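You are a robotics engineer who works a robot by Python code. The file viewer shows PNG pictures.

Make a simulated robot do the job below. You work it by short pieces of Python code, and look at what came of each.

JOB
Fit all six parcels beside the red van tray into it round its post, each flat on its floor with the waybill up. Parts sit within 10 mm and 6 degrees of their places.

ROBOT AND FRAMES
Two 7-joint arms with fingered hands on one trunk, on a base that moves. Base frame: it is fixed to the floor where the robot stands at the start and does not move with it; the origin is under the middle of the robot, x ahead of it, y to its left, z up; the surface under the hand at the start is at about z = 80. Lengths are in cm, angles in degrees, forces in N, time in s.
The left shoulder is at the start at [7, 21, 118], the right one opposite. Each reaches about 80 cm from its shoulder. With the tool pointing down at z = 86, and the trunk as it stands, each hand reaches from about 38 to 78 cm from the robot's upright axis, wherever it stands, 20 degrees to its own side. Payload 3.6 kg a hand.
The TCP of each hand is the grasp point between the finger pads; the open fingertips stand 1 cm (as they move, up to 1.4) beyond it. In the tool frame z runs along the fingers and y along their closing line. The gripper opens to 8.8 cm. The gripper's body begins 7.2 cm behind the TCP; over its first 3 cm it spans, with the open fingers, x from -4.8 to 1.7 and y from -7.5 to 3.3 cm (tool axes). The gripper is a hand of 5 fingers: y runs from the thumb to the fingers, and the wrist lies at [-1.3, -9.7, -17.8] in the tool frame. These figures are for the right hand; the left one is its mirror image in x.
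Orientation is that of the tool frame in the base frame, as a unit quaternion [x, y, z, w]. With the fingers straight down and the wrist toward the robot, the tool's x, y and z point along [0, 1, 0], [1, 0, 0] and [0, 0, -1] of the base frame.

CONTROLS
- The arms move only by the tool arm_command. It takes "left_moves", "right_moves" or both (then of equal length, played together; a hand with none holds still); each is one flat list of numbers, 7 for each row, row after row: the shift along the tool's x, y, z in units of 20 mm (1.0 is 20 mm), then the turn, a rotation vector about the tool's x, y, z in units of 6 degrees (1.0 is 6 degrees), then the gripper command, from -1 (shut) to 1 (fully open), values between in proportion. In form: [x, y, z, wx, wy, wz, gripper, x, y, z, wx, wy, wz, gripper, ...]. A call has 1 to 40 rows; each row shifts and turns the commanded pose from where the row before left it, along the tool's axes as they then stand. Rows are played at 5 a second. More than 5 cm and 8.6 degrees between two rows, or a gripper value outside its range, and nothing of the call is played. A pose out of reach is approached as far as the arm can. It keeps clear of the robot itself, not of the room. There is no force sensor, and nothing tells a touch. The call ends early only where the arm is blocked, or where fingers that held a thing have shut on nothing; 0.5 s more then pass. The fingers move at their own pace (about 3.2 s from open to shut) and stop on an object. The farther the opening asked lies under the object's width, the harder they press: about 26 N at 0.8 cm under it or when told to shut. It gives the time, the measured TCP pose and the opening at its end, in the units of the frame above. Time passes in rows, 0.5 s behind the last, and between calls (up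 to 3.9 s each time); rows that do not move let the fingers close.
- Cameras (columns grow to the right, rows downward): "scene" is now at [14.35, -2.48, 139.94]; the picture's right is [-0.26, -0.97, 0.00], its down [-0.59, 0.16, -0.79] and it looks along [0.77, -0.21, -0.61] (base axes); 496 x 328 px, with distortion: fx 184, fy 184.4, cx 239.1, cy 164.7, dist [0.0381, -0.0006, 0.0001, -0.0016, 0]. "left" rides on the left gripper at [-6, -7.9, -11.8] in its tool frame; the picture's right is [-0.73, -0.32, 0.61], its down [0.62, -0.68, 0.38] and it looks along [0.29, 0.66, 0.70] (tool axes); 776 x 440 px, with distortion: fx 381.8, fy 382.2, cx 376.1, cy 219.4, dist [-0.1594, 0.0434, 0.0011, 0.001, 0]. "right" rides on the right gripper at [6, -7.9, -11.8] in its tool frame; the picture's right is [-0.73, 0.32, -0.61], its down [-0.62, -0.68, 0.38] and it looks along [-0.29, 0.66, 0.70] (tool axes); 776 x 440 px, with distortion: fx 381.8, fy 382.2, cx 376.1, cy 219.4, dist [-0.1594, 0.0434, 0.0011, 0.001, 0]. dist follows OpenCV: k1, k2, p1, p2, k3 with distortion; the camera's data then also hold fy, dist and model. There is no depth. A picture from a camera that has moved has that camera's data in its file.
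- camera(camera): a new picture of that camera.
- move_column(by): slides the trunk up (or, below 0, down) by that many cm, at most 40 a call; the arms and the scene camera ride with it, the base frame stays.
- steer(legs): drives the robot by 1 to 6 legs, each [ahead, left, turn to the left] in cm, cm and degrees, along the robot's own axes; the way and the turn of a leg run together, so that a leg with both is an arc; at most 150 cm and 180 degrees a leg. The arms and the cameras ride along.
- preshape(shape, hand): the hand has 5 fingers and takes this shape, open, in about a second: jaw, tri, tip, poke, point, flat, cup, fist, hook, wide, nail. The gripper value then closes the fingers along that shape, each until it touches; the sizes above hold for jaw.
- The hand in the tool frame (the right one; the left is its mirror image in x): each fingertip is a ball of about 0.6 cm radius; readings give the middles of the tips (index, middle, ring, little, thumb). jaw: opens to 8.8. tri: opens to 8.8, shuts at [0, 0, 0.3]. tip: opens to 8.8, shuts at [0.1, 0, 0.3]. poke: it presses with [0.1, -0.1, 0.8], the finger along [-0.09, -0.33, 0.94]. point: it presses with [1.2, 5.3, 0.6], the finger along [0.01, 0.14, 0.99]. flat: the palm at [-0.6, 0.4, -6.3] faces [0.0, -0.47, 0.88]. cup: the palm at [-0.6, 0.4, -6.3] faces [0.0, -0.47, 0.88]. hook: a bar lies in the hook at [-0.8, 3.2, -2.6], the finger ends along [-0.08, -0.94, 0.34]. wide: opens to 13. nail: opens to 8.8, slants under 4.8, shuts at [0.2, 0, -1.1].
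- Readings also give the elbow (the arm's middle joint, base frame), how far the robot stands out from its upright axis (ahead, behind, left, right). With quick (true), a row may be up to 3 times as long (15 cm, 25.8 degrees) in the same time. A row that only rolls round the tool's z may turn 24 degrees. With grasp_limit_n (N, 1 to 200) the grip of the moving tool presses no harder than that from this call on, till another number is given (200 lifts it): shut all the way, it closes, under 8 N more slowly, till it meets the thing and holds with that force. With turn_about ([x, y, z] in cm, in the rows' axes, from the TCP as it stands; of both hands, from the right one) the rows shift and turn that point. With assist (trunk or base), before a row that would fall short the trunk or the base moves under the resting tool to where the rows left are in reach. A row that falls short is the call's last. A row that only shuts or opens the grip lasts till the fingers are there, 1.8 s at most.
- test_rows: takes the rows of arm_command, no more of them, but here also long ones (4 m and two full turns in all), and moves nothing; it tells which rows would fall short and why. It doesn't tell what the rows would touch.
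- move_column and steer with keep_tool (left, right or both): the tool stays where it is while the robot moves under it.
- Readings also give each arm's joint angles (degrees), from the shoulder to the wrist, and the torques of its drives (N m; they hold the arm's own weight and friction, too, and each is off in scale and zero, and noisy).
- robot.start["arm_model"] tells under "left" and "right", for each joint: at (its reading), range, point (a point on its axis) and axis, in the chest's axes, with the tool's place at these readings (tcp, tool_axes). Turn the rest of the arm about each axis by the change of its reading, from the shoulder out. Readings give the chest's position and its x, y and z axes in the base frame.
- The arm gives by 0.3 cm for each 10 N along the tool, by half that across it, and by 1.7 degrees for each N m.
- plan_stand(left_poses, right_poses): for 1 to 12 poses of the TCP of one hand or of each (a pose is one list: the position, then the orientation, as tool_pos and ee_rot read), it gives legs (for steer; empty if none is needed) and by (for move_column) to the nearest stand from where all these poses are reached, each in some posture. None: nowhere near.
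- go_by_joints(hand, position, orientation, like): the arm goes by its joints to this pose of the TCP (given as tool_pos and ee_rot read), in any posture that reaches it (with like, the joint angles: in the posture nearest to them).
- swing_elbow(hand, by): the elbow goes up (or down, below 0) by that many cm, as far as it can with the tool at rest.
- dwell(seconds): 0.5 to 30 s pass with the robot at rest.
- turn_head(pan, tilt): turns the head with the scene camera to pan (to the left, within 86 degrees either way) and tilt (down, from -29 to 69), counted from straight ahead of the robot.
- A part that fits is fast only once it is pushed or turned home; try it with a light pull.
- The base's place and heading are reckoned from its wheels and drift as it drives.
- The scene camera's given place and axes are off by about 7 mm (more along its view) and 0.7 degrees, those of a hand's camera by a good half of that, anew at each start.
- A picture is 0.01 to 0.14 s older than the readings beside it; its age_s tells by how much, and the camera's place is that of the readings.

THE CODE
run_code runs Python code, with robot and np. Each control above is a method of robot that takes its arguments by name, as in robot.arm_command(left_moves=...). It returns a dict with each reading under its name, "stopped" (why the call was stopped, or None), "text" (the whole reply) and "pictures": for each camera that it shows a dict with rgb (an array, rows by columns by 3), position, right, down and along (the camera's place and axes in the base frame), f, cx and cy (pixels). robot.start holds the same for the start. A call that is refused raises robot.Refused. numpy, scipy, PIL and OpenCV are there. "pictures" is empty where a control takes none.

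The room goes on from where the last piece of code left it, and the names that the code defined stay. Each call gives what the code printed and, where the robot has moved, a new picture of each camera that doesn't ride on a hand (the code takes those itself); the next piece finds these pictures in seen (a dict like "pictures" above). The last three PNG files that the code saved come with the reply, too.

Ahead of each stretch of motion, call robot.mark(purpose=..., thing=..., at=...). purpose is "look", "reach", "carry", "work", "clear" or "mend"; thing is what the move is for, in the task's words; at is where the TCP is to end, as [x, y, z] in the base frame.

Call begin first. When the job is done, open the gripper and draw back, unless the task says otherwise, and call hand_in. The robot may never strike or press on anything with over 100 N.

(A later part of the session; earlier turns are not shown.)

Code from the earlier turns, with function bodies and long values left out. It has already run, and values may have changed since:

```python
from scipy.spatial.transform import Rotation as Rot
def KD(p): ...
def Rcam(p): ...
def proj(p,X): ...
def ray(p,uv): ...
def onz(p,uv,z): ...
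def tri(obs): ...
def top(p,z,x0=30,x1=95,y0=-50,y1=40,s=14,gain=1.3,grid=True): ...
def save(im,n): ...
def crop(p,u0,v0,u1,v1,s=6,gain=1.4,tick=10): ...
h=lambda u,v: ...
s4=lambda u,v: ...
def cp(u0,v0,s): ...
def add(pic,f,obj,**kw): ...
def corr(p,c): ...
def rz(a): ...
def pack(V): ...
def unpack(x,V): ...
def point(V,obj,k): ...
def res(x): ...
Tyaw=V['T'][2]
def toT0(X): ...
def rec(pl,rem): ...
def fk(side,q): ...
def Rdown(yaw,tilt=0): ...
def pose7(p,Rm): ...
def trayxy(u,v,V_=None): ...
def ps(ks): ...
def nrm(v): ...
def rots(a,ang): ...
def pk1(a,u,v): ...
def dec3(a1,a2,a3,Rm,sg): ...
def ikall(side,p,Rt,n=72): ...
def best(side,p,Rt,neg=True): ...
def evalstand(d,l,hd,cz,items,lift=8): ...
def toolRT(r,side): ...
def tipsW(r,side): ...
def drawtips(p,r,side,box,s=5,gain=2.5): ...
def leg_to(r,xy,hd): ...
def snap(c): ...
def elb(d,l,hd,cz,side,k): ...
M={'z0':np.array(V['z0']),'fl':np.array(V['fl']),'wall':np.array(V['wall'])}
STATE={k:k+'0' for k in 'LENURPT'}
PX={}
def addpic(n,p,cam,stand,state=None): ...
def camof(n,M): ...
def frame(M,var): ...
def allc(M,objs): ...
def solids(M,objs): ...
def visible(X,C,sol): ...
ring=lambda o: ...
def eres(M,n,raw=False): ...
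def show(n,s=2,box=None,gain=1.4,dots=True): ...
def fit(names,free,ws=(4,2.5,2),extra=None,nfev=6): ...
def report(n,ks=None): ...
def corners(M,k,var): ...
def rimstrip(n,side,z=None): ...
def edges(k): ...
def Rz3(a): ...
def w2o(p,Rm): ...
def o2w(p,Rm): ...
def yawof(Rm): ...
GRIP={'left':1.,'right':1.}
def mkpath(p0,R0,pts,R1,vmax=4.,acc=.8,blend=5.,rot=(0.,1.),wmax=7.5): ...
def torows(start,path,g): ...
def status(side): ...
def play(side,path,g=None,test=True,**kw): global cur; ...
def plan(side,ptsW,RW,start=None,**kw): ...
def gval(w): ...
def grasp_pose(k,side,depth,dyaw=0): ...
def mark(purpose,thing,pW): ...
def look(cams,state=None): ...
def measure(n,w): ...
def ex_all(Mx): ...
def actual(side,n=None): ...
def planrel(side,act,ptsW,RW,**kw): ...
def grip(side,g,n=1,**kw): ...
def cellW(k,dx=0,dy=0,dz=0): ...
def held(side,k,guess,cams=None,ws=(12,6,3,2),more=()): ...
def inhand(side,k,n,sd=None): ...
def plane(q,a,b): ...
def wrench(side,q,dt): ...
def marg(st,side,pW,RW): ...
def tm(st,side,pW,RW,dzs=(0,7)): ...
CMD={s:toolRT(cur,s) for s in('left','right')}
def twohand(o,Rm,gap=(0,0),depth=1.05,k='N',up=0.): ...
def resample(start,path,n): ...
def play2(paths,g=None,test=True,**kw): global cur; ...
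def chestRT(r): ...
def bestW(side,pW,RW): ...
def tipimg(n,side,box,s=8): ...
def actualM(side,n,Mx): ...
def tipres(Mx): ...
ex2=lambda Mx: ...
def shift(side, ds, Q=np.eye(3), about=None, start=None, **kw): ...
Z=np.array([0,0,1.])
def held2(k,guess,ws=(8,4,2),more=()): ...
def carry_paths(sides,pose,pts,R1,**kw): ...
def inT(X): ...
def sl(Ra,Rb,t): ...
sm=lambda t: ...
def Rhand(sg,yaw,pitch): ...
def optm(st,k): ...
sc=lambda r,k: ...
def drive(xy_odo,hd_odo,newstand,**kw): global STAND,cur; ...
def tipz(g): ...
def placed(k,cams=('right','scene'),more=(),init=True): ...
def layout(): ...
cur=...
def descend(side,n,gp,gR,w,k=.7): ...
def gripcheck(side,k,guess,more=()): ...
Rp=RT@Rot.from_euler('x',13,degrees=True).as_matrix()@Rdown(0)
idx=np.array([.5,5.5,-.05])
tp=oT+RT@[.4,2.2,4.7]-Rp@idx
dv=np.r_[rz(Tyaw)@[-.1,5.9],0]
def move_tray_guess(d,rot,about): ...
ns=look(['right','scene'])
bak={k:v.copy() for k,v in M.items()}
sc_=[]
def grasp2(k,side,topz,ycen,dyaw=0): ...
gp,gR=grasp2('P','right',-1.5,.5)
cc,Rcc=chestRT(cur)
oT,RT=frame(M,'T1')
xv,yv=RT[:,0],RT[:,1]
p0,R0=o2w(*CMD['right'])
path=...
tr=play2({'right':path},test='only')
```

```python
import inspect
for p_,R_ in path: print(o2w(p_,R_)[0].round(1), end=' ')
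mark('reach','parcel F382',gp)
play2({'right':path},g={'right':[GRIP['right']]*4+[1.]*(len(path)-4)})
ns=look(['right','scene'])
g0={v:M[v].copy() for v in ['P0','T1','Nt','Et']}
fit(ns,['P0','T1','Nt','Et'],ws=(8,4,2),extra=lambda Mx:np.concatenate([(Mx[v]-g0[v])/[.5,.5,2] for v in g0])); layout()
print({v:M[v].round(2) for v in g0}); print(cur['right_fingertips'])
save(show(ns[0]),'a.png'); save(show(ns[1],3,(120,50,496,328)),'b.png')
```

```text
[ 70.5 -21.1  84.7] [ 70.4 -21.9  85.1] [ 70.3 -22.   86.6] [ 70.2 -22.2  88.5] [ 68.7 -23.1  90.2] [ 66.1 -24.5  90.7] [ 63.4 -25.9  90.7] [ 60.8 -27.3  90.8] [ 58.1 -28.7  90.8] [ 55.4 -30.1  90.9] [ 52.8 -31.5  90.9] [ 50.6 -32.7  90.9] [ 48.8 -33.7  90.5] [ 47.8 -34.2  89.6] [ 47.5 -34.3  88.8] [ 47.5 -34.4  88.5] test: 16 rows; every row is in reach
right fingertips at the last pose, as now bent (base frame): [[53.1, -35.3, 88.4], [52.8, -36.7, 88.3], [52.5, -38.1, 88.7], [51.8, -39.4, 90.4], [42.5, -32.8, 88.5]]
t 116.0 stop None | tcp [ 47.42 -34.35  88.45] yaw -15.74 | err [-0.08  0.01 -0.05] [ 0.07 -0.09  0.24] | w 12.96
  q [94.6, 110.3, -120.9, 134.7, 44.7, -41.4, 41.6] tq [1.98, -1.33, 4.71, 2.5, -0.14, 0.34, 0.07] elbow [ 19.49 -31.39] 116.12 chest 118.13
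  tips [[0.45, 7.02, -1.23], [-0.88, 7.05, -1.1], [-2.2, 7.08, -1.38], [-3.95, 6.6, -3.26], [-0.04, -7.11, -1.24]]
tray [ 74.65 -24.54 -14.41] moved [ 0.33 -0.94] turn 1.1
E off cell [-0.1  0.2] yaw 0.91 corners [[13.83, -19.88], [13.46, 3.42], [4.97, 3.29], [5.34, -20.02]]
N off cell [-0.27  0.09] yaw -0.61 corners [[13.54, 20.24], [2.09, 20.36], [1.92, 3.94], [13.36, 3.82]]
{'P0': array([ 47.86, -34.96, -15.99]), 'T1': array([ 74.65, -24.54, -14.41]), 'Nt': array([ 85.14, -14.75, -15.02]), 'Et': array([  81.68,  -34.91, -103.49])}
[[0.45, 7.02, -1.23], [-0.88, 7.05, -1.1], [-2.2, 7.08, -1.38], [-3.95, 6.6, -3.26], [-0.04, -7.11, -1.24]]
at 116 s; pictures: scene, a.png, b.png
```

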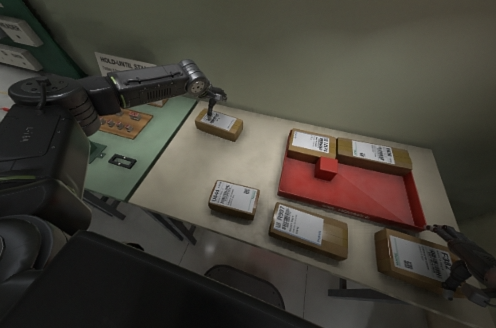

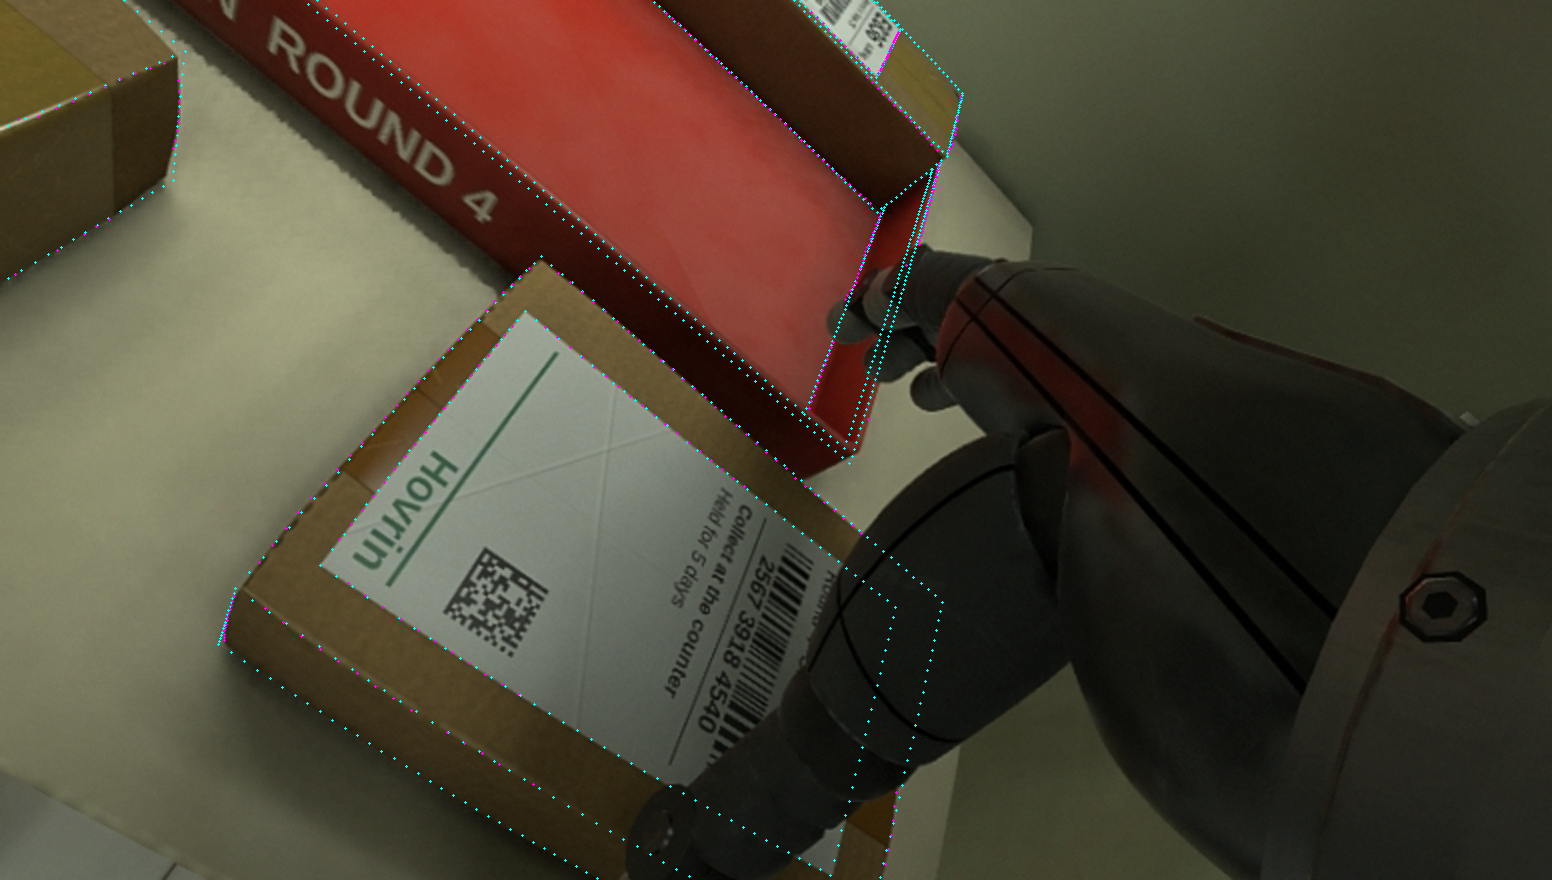

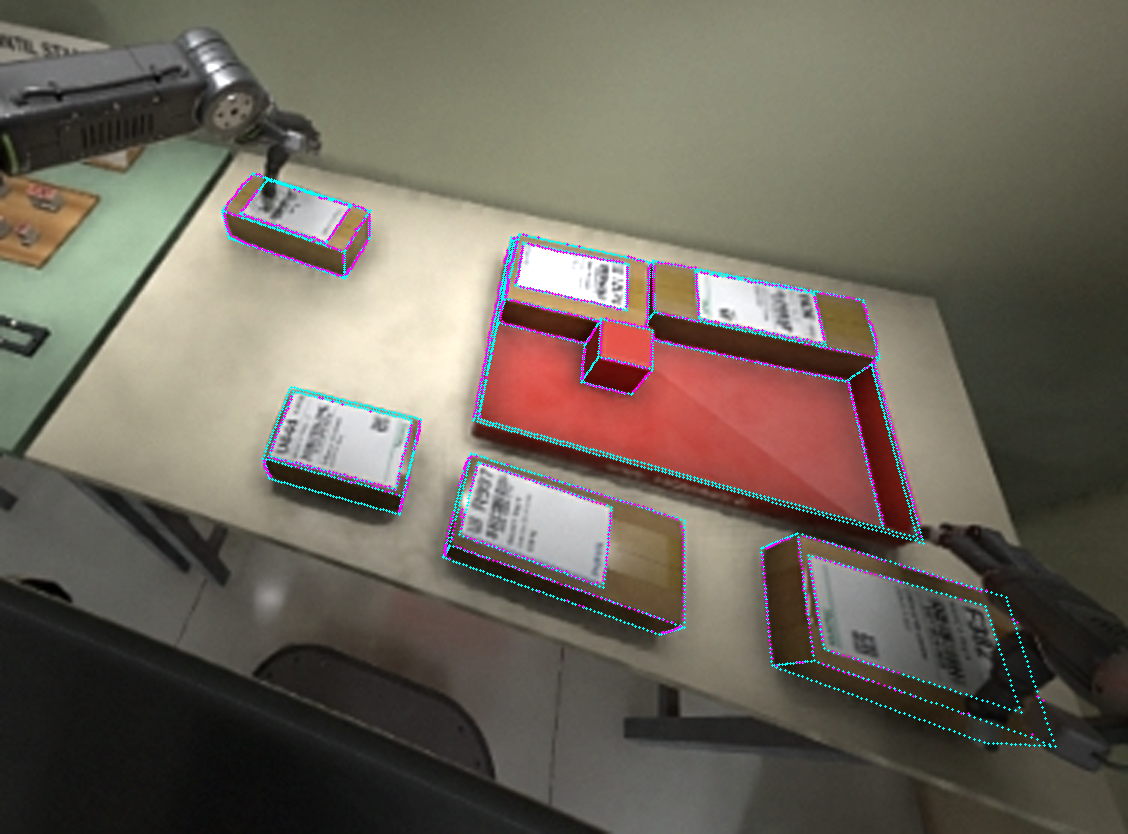

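```python
gp,gR=grasp2('P','right',-1.5,.5)
mark('reach','parcel F382',gp)
r=descend('right',ns[0],gp,gR,13)
if r is None:
    grip('right',-1,2,grasp_limit_n=200)
    ns,var=gripcheck('right','P',frame(M,'P0'))
```

```text
offset [-0.21  0.13 -0.04]
test: 8 rows; every row is in reach
right fingertips at the last pose, as now bent (base frame): [[54.8, -35.9, 85.1], [54.5, -37.3, 85.1], [54.1, -38.6, 85.4], [53.2, -40.0, 87.3], [41.1, -32.5, 85.3]]
t 117.9 stop None | tcp [ 47.6  -34.54  83.99] yaw -15.74 | err [-0.07 -0.1  -0.04] [ 0.2  -0.27  0.51] | w 12.96
  q [88.5, 103.9, -125.5, 129.7, 30.4, -34.0, 55.4] tq [2.33, -0.19, 4.89, 2.28, -0.18, 0.23, 0.09] elbow [ 22.33 -32.19] 116.63 chest 118.09
  tips [[0.45, 7.02, -1.23], [-0.88, 7.05, -1.1], [-2.2, 7.08, -1.38], [-3.95, 6.6, -3.26], [-0.04, -7.11, -1.24]]
t 120.0 stop None | tcp [ 47.66 -34.46  84.01] yaw -15.99 | err [-0.   -0.02 -0.02] [ 0.08 -0.5   0.25] | w 10.88
  q [88.6, 104.0, -125.6, 129.8, 29.9, -34.2, 56.0] tq [1.04, 1.27, 2.98, 2.13, 0.36, -0.57, -0.06] elbow [ 22.45 -32.19] 116.47 chest 118.09
  tips [[0.49, 5.88, -0.49], [-0.85, 5.78, -0.17], [-2.27, 5.8, -0.43], [-3.64, 5.24, -2.05], [0.01, -5.95, -0.34]]
Ph32 [ 47.62 -34.82  80.18   0.07   0.04 -16.42] sd [0.05 0.06 0.05 0.27 0.33 0.21] 
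  top centre in tool [-0.54  0.16 -1.61] up in tool (deg) [0.02 0.4 ] yaw rel -0.54 j [-0.16 -0.   -0.1   0.11 -0.04 -0.03]
  from its cell (far,left,up) [-17.62 -31.69  -0.43] rot [  0.03   0.09 -92.02]
tips in parcel [[5.71, 1.08, 4.34], [5.63, -0.26, 4.02], [5.66, -1.68, 4.28], [5.1, -3.05, 5.89], [-6.11, 0.49, 4.11]] half [5.29 7.75] h 5.424751494670386
tips in tray [[-17.87, -15.81, 4.44], [-18.0, -17.15, 4.12], [-18.02, -18.57, 4.38], [-18.63, -19.93, 5.99], [-29.71, -15.99, 4.21]]
bottom in tray [[-18.06, -9.13, 0.11], [-28.63, -8.75, 0.12], [-29.18, -24.25, 0.1], [-18.61, -24.62, 0.09]]
at 120 s; pictures: scene, a.png, b.png
```

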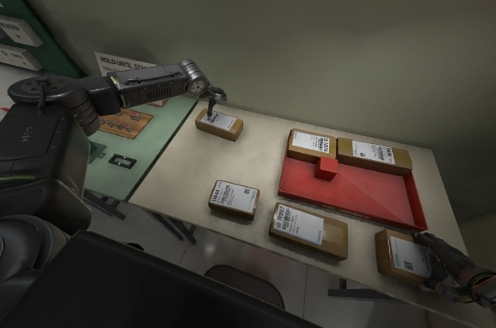

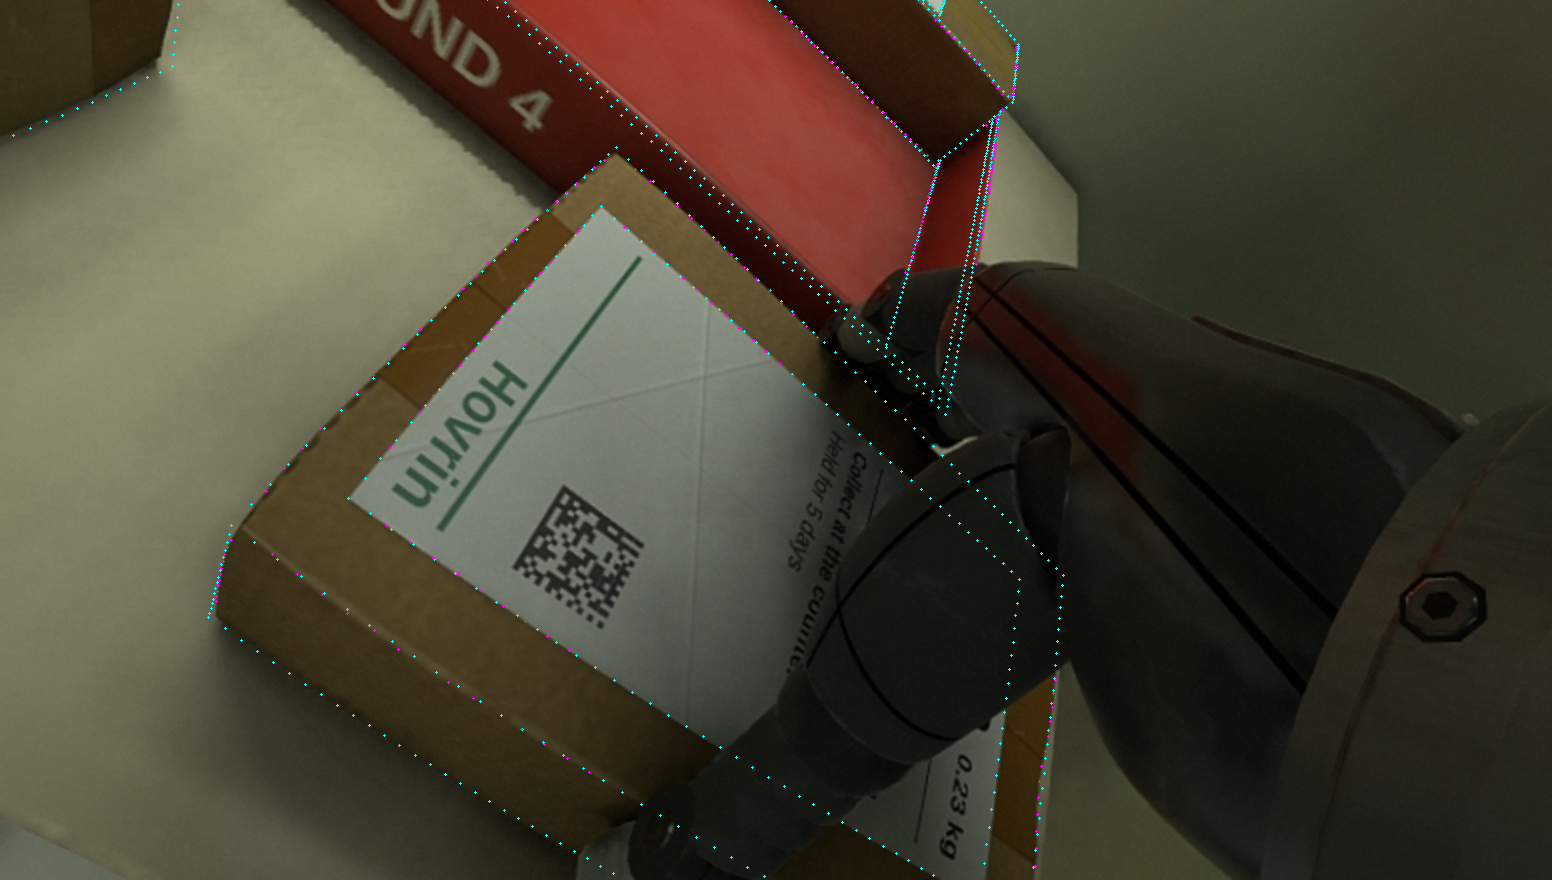

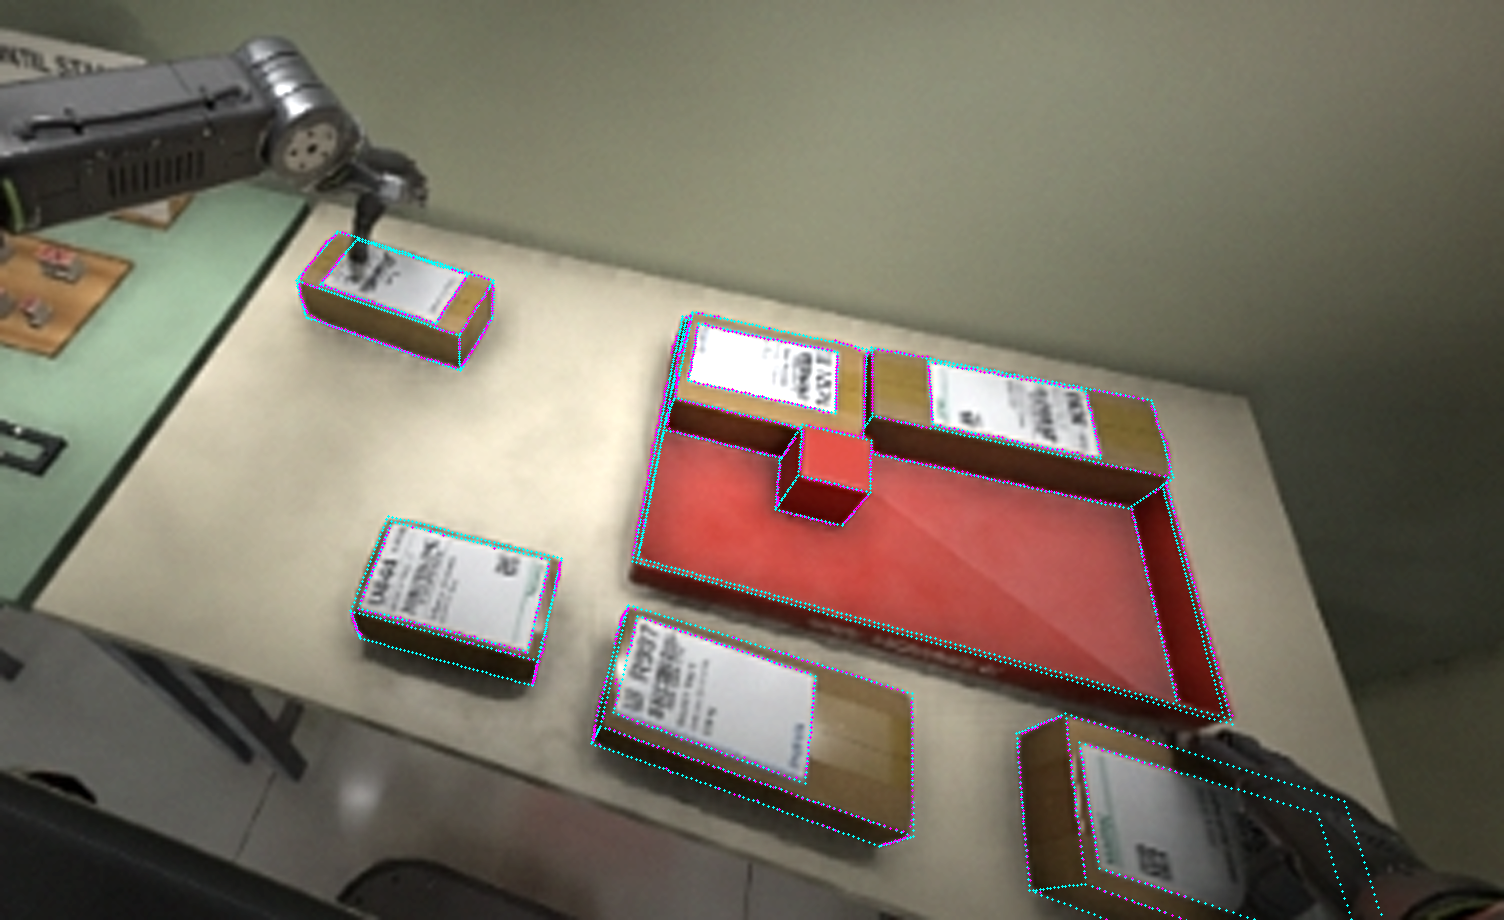

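```python
r=robot.camera(camera='right'); print([k for k in r.keys()]); print(r['text'][:1500])
```

```text
['stopped', 'text', 'taken', 'pictures']
taken
at 120 s; pictures: none, as the robot has not moved
```

```python
c,Rc=cellW('P')
mark('carry','parcel F382',c+Z*4)
play2({'right':shift('right',[Z*2.2],vmax=.8,acc=.3)})
o,Rm=frame(M,var)
ns,var=gripcheck('right','P',(o+Z*2.0,Rm))
```

```text
test: 6 rows; every row is in reach
right fingertips at the last pose, as now bent (base frame): [[53.6, -35.6, 86.7], [53.2, -36.9, 86.4], [52.8, -38.3, 86.7], [52.0, -39.4, 88.2], [42.3, -32.8, 86.5]]
t 121.6 stop None | tcp [ 47.63 -34.49  86.14] yaw -15.99 | err [-0.04 -0.05 -0.09] [0.24 0.05 0.25] | w 10.66
  q [87.1, 106.2, -119.5, 132.2, 37.4, -37.1, 49.9] tq [2.7, 1.05, 5.74, 2.75, -0.12, 0.3, 0.02] elbow [ 21.61 -31.77] 116.83 chest 118.09
  tips [[0.49, 5.67, -0.43], [-0.9, 5.74, -0.12], [-2.35, 5.77, -0.37], [-3.64, 5.24, -2.05], [-0.03, -5.89, -0.41]]
Ph33 [ 47.37 -34.88  82.24  -0.4    1.6  -16.42] sd [0.04 0.04 0.04 0.25 0.25 0.2 ] 
  top centre in tool [-0.49  0.08 -1.55] up in tool (deg) [0.47 1.44] yaw rel -0.44 j [-0.1   0.04 -0.05  0.09  0.03  0.05]
  from its cell (far,left,up) [-17.85 -31.81   1.63] rot [ -1.56   0.97 -92.  ]
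tips in parcel [[5.61, 1.03, 4.45], [5.7, -0.36, 4.13], [5.74, -1.81, 4.37], [5.17, -3.12, 6.02], [-5.94, 0.42, 4.13]] half [5.29 7.75] h 5.424751494670386
tips in tray [[-18.08, -15.95, 6.45], [-18.05, -17.34, 6.13], [-18.06, -18.79, 6.38], [-18.62, -20.07, 8.06], [-29.65, -16.15, 6.46]]
bottom in tray [[-18.29, -9.25, 1.96], [-28.86, -8.88, 2.25], [-29.4, -24.37, 2.36], [-18.84, -24.74, 2.07]]
at 122 s; pictures: scene, a.png, b.png
```

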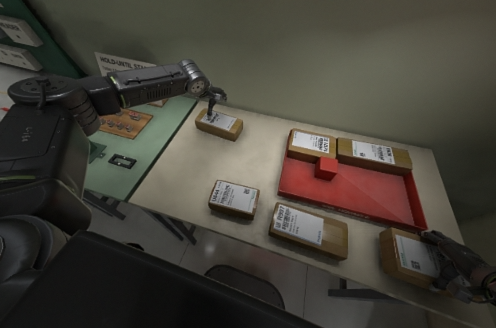

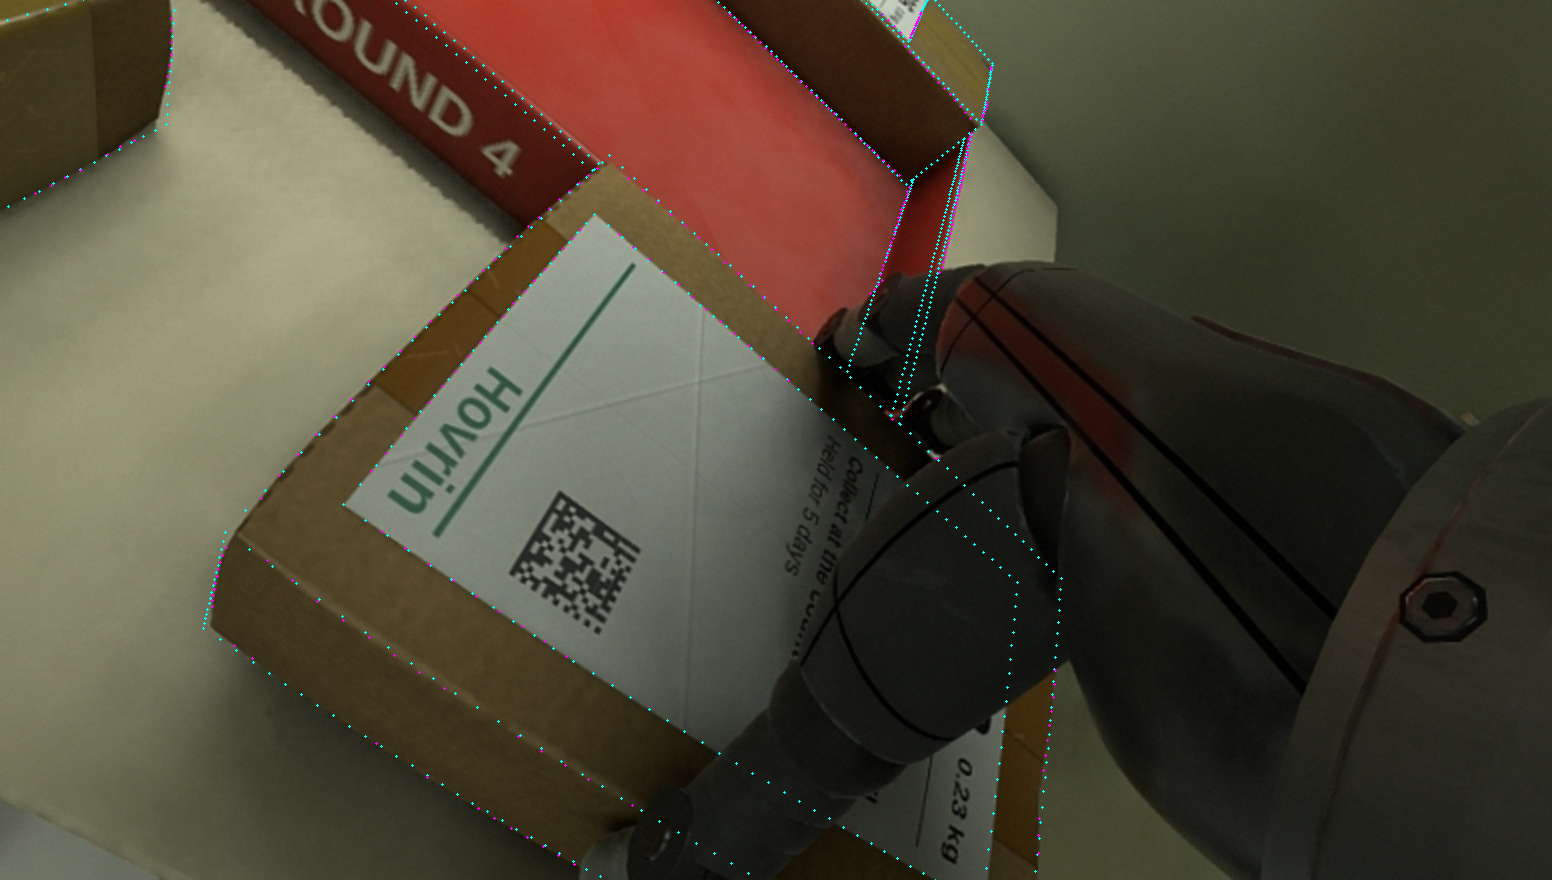

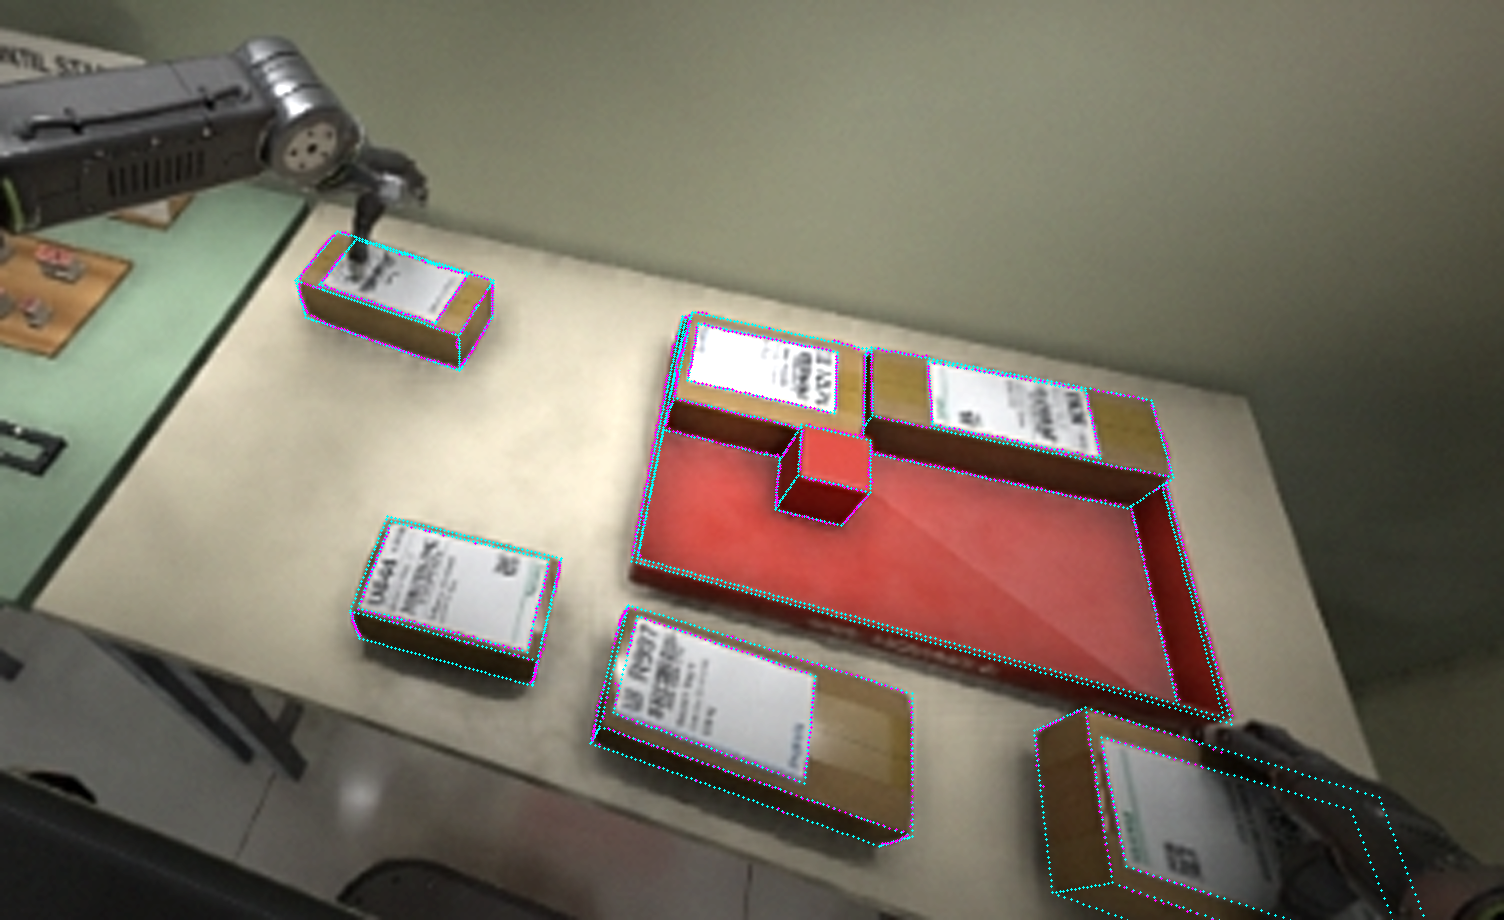

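```python
o,Rm=frame(M,var); c,Rc=cellW('P',-.3,.1,6.2)
pts=[np.r_[o[:2],88.8],np.r_[c[:2],88.8],c]
pp=carry_paths(['right'],(o,Rm),pts,Rc,vmax=2.6,acc=.4,blend=[(3,5),(5,1.5)],rot=(.08,.9))
print(len(pp['right']))
tr=play2(pp,test='only')
```

```text
25
test: 25 rows; every row is in reach
right fingertips at the last pose, as now bent (base frame): [[73.0, -2.6, 91.3], [74.4, -2.9, 90.9], [75.8, -3.3, 91.2], [76.9, -4.0, 92.8], [70.7, -13.9, 91.0]]
at 122 s; pictures: scene
```

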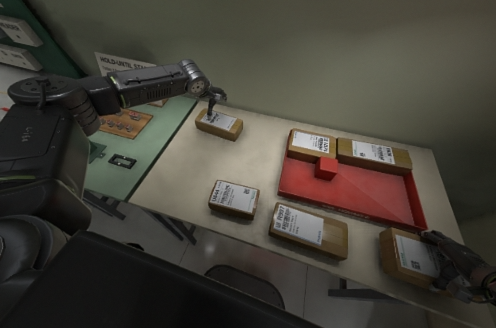

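```python
play2(pp,test=False)
ns,var=gripcheck('right','P',(c,Rc),more=['T1','Nt']); layout()
```

```text
t 127.0 stop None | tcp [71.75 -8.17 90.82] yaw 76.13 | err [-0.09  0.    0.02] [-0.19  0.21  0.37] | w 10.49
  q [83.5, 38.9, -97.9, 91.5, 114.8, -50.8, -52.5] tq [14.03, 0.0, 6.85, 1.09, 0.53, 0.36, 0.06] elbow [ 53.3  -19.66] 114.69 chest 118.16
  tips [[0.47, 5.7, -0.36], [-0.81, 5.57, 0.06], [-2.21, 5.56, -0.34], [-3.64, 5.24, -2.05], [0.05, -5.96, -0.37]]
Ph34 [72.09 -8.3  86.82  1.51  0.94 75.38] sd [0.03 0.02 0.02 0.16 0.19 0.14] 
  top centre in tool [-0.48  0.13 -1.4 ] up in tool (deg) [-1.17  2.23] yaw rel -0.75 j [-0.02  0.06 -0.05  0.05  0.07 -0.  ]
  from its cell (far,left,up) [-0.37  0.06  6.21] rot [-0.94  1.51 -0.45]
tips in parcel [[5.59, 1.01, 4.58], [5.5, -0.28, 4.18], [5.49, -1.67, 4.61], [5.12, -3.07, 6.33], [-6.05, 0.43, 4.14]] half [5.29 7.75] h 5.424751494670386
tips in tray [[-7.22, 20.73, 11.25], [-5.94, 20.62, 10.82], [-4.54, 20.61, 11.21], [-3.1, 20.26, 12.9], [-6.74, 9.08, 10.99]]
bottom in tray [[-14.08, 20.41, 6.86], [-14.16, 9.83, 7.03], [1.33, 9.71, 6.62], [1.41, 20.28, 6.45]]
tray [ 74.58 -24.46 -14.19] moved [ 0.25 -0.89] turn 1.3
E off cell [-0.06  0.11] yaw 0.69 corners [[13.83, -19.99], [13.55, 3.32], [5.06, 3.21], [5.34, -20.09]]
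N off cell [-0.15 -0.03] yaw -1.27 corners [[13.76, 20.06], [2.31, 20.31], [1.95, 3.89], [13.39, 3.64]]
at 127 s; pictures: scene, a.png, b.png
```

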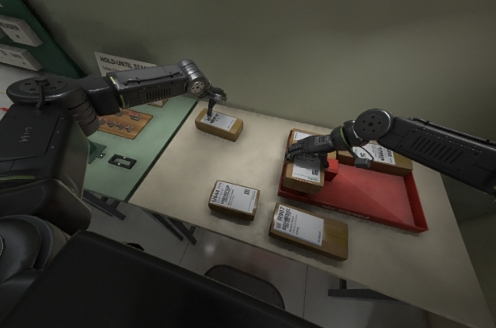

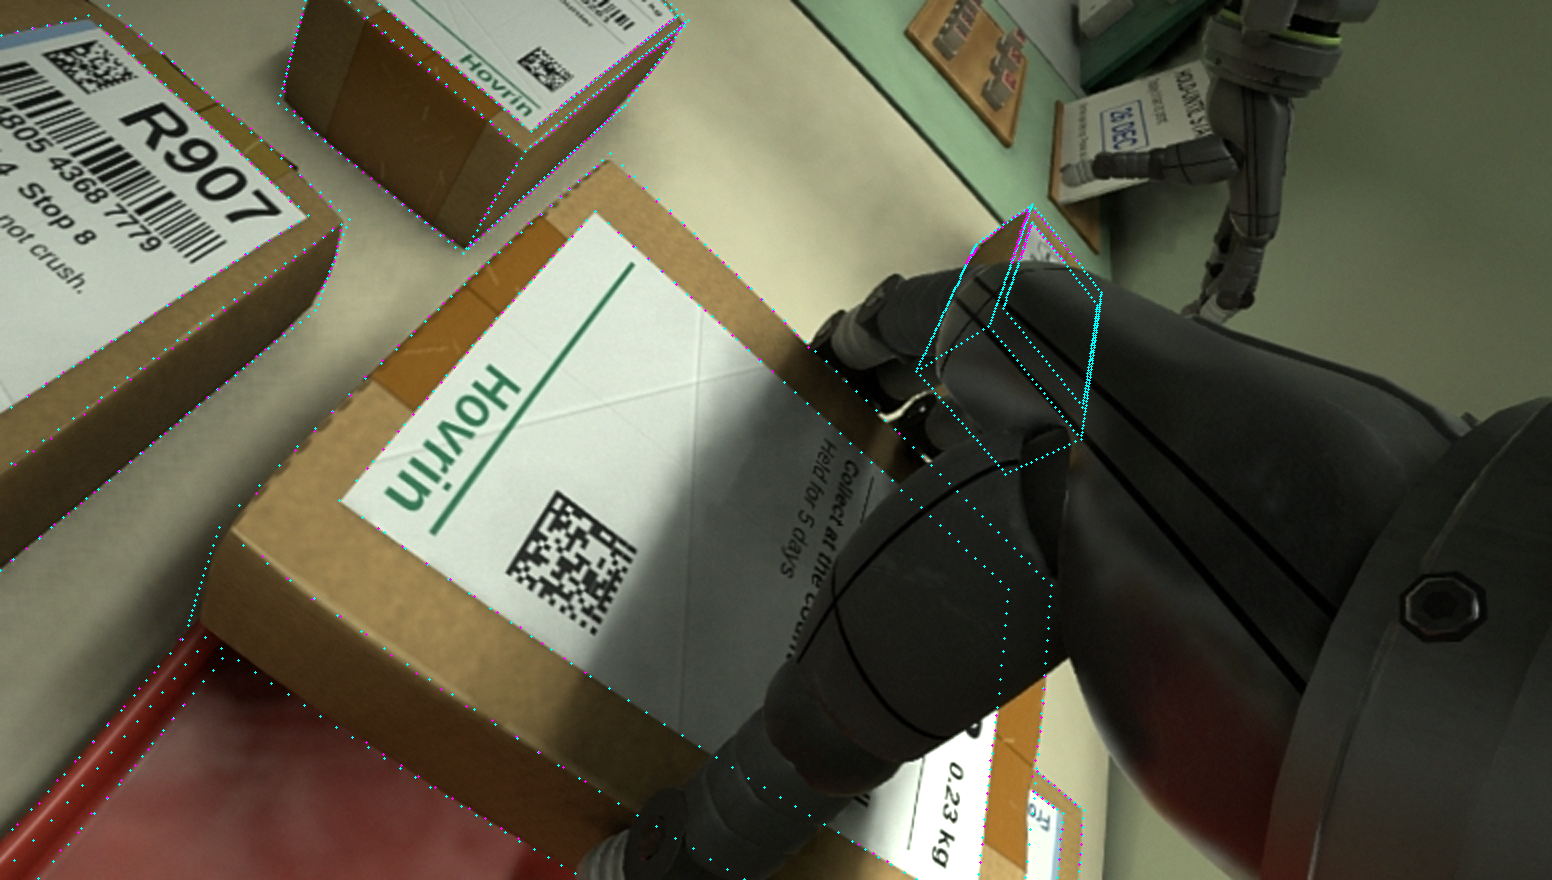

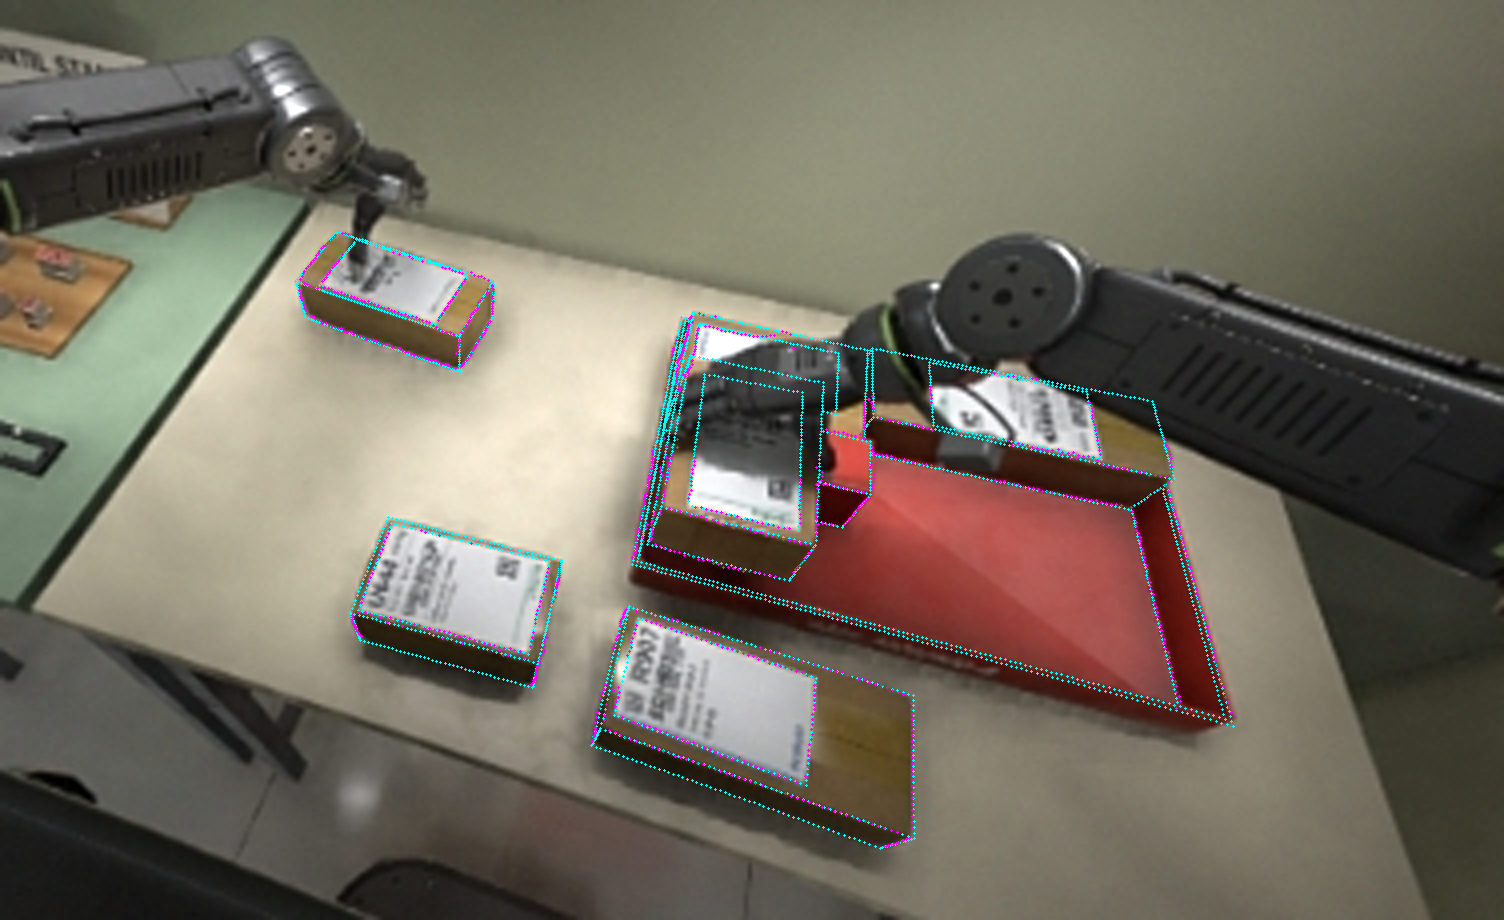

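```python
def toward(k,var,side,dx,dy,dz,ktilt=.7,via=None,dyaw=0,**kw):
    o,Rm=frame(M,var); c,Rc=cellW(k,dx,dy,dz); Rc=Rz3(dyaw)@Rc
    rv=Rot.from_matrix(Rc@Rm.T).as_rotvec()*[ktilt,ktilt,1]; R1=Rot.from_rotvec(rv).as_matrix()@Rm
    pts=([cellW(k,*v)[0] for v in via] if via else [])+[c]
    kw=dict(dict(vmax=.9,acc=.3,blend=.6),**kw)
    return carry_paths([side],(o,Rm),pts,R1,**kw),(c,R1)
pp,gs=toward('P',var,'right',-.1,0,3.7,dyaw=-.2)
r=play2(pp)
ns,var=gripcheck('right','P',gs,more=['T1','Nt']); layout()
save(show(ns[1],10,(265,115,355,215)),'b.png'); save(show(ns[0],5,(0,230,260,440)),'c.png')
```

```text
test: 6 rows; every row is in reach
right fingertips at the last pose, as now bent (base frame): [[73.2, -2.7, 88.7], [74.4, -3.1, 88.4], [75.9, -3.5, 88.7], [77.0, -4.2, 90.4], [70.8, -14.2, 88.4]]
t 128.6 stop None | tcp [71.89 -8.29 88.11] yaw 76.03 | err [-0.12  0.03 -0.18] [-0.39 -0.   -0.01] | w 10.49
  q [80.1, 38.7, -97.8, 90.2, 113.2, -48.2, -55.0] tq [14.0, 0.05, 6.93, 1.27, 0.54, 0.35, 0.02] elbow [ 52.86 -19.3 ] 113.21 chest 118.16
  tips [[0.47, 5.7, -0.36], [-0.81, 5.57, 0.06], [-2.21, 5.56, -0.34], [-3.64, 5.24, -2.05], [0.05, -5.96, -0.37]]
Ph35 [72.37 -8.46 84.26  0.16  0.44 75.34] sd [0.03 0.02 0.02 0.16 0.2  0.14] 
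  top centre in tool [-0.59  0.12 -1.59] up in tool (deg) [-1.03  2.22] yaw rel -0.81 j [-0.06  0.07 -0.05  0.14 -0.07 -0.01]
  from its cell (far,left,up) [-0.09 -0.03  3.65] rot [-0.44  0.17 -0.27]
tips in parcel [[5.61, 1.12, 4.39], [5.51, -0.17, 3.99], [5.51, -1.56, 4.41], [5.14, -2.97, 6.14], [-6.04, 0.53, 3.96]] half [5.29 7.75] h 5.424751494670386
tips in tray [[-7.17, 20.62, 8.53], [-5.88, 20.51, 8.13], [-4.49, 20.5, 8.55], [-3.08, 20.14, 10.27], [-6.64, 8.97, 8.19]]
bottom in tray [[-13.82, 20.29, 4.17], [-13.87, 9.72, 4.25], [1.63, 9.65, 4.2], [1.68, 20.22, 4.12]]
tray [ 74.55 -24.47 -14.39] moved [ 0.22 -0.9 ] turn 1.1
E off cell [0.   0.16] yaw 0.89 corners [[13.93, -19.92], [13.57, 3.38], [5.07, 3.25], [5.44, -20.06]]
N off cell [-0.12  0.02] yaw -1.13 corners [[13.76, 20.12], [2.32, 20.35], [2.0, 3.93], [13.44, 3.7]]
at 129 s; pictures: scene, a.png, b.png, c.png
```

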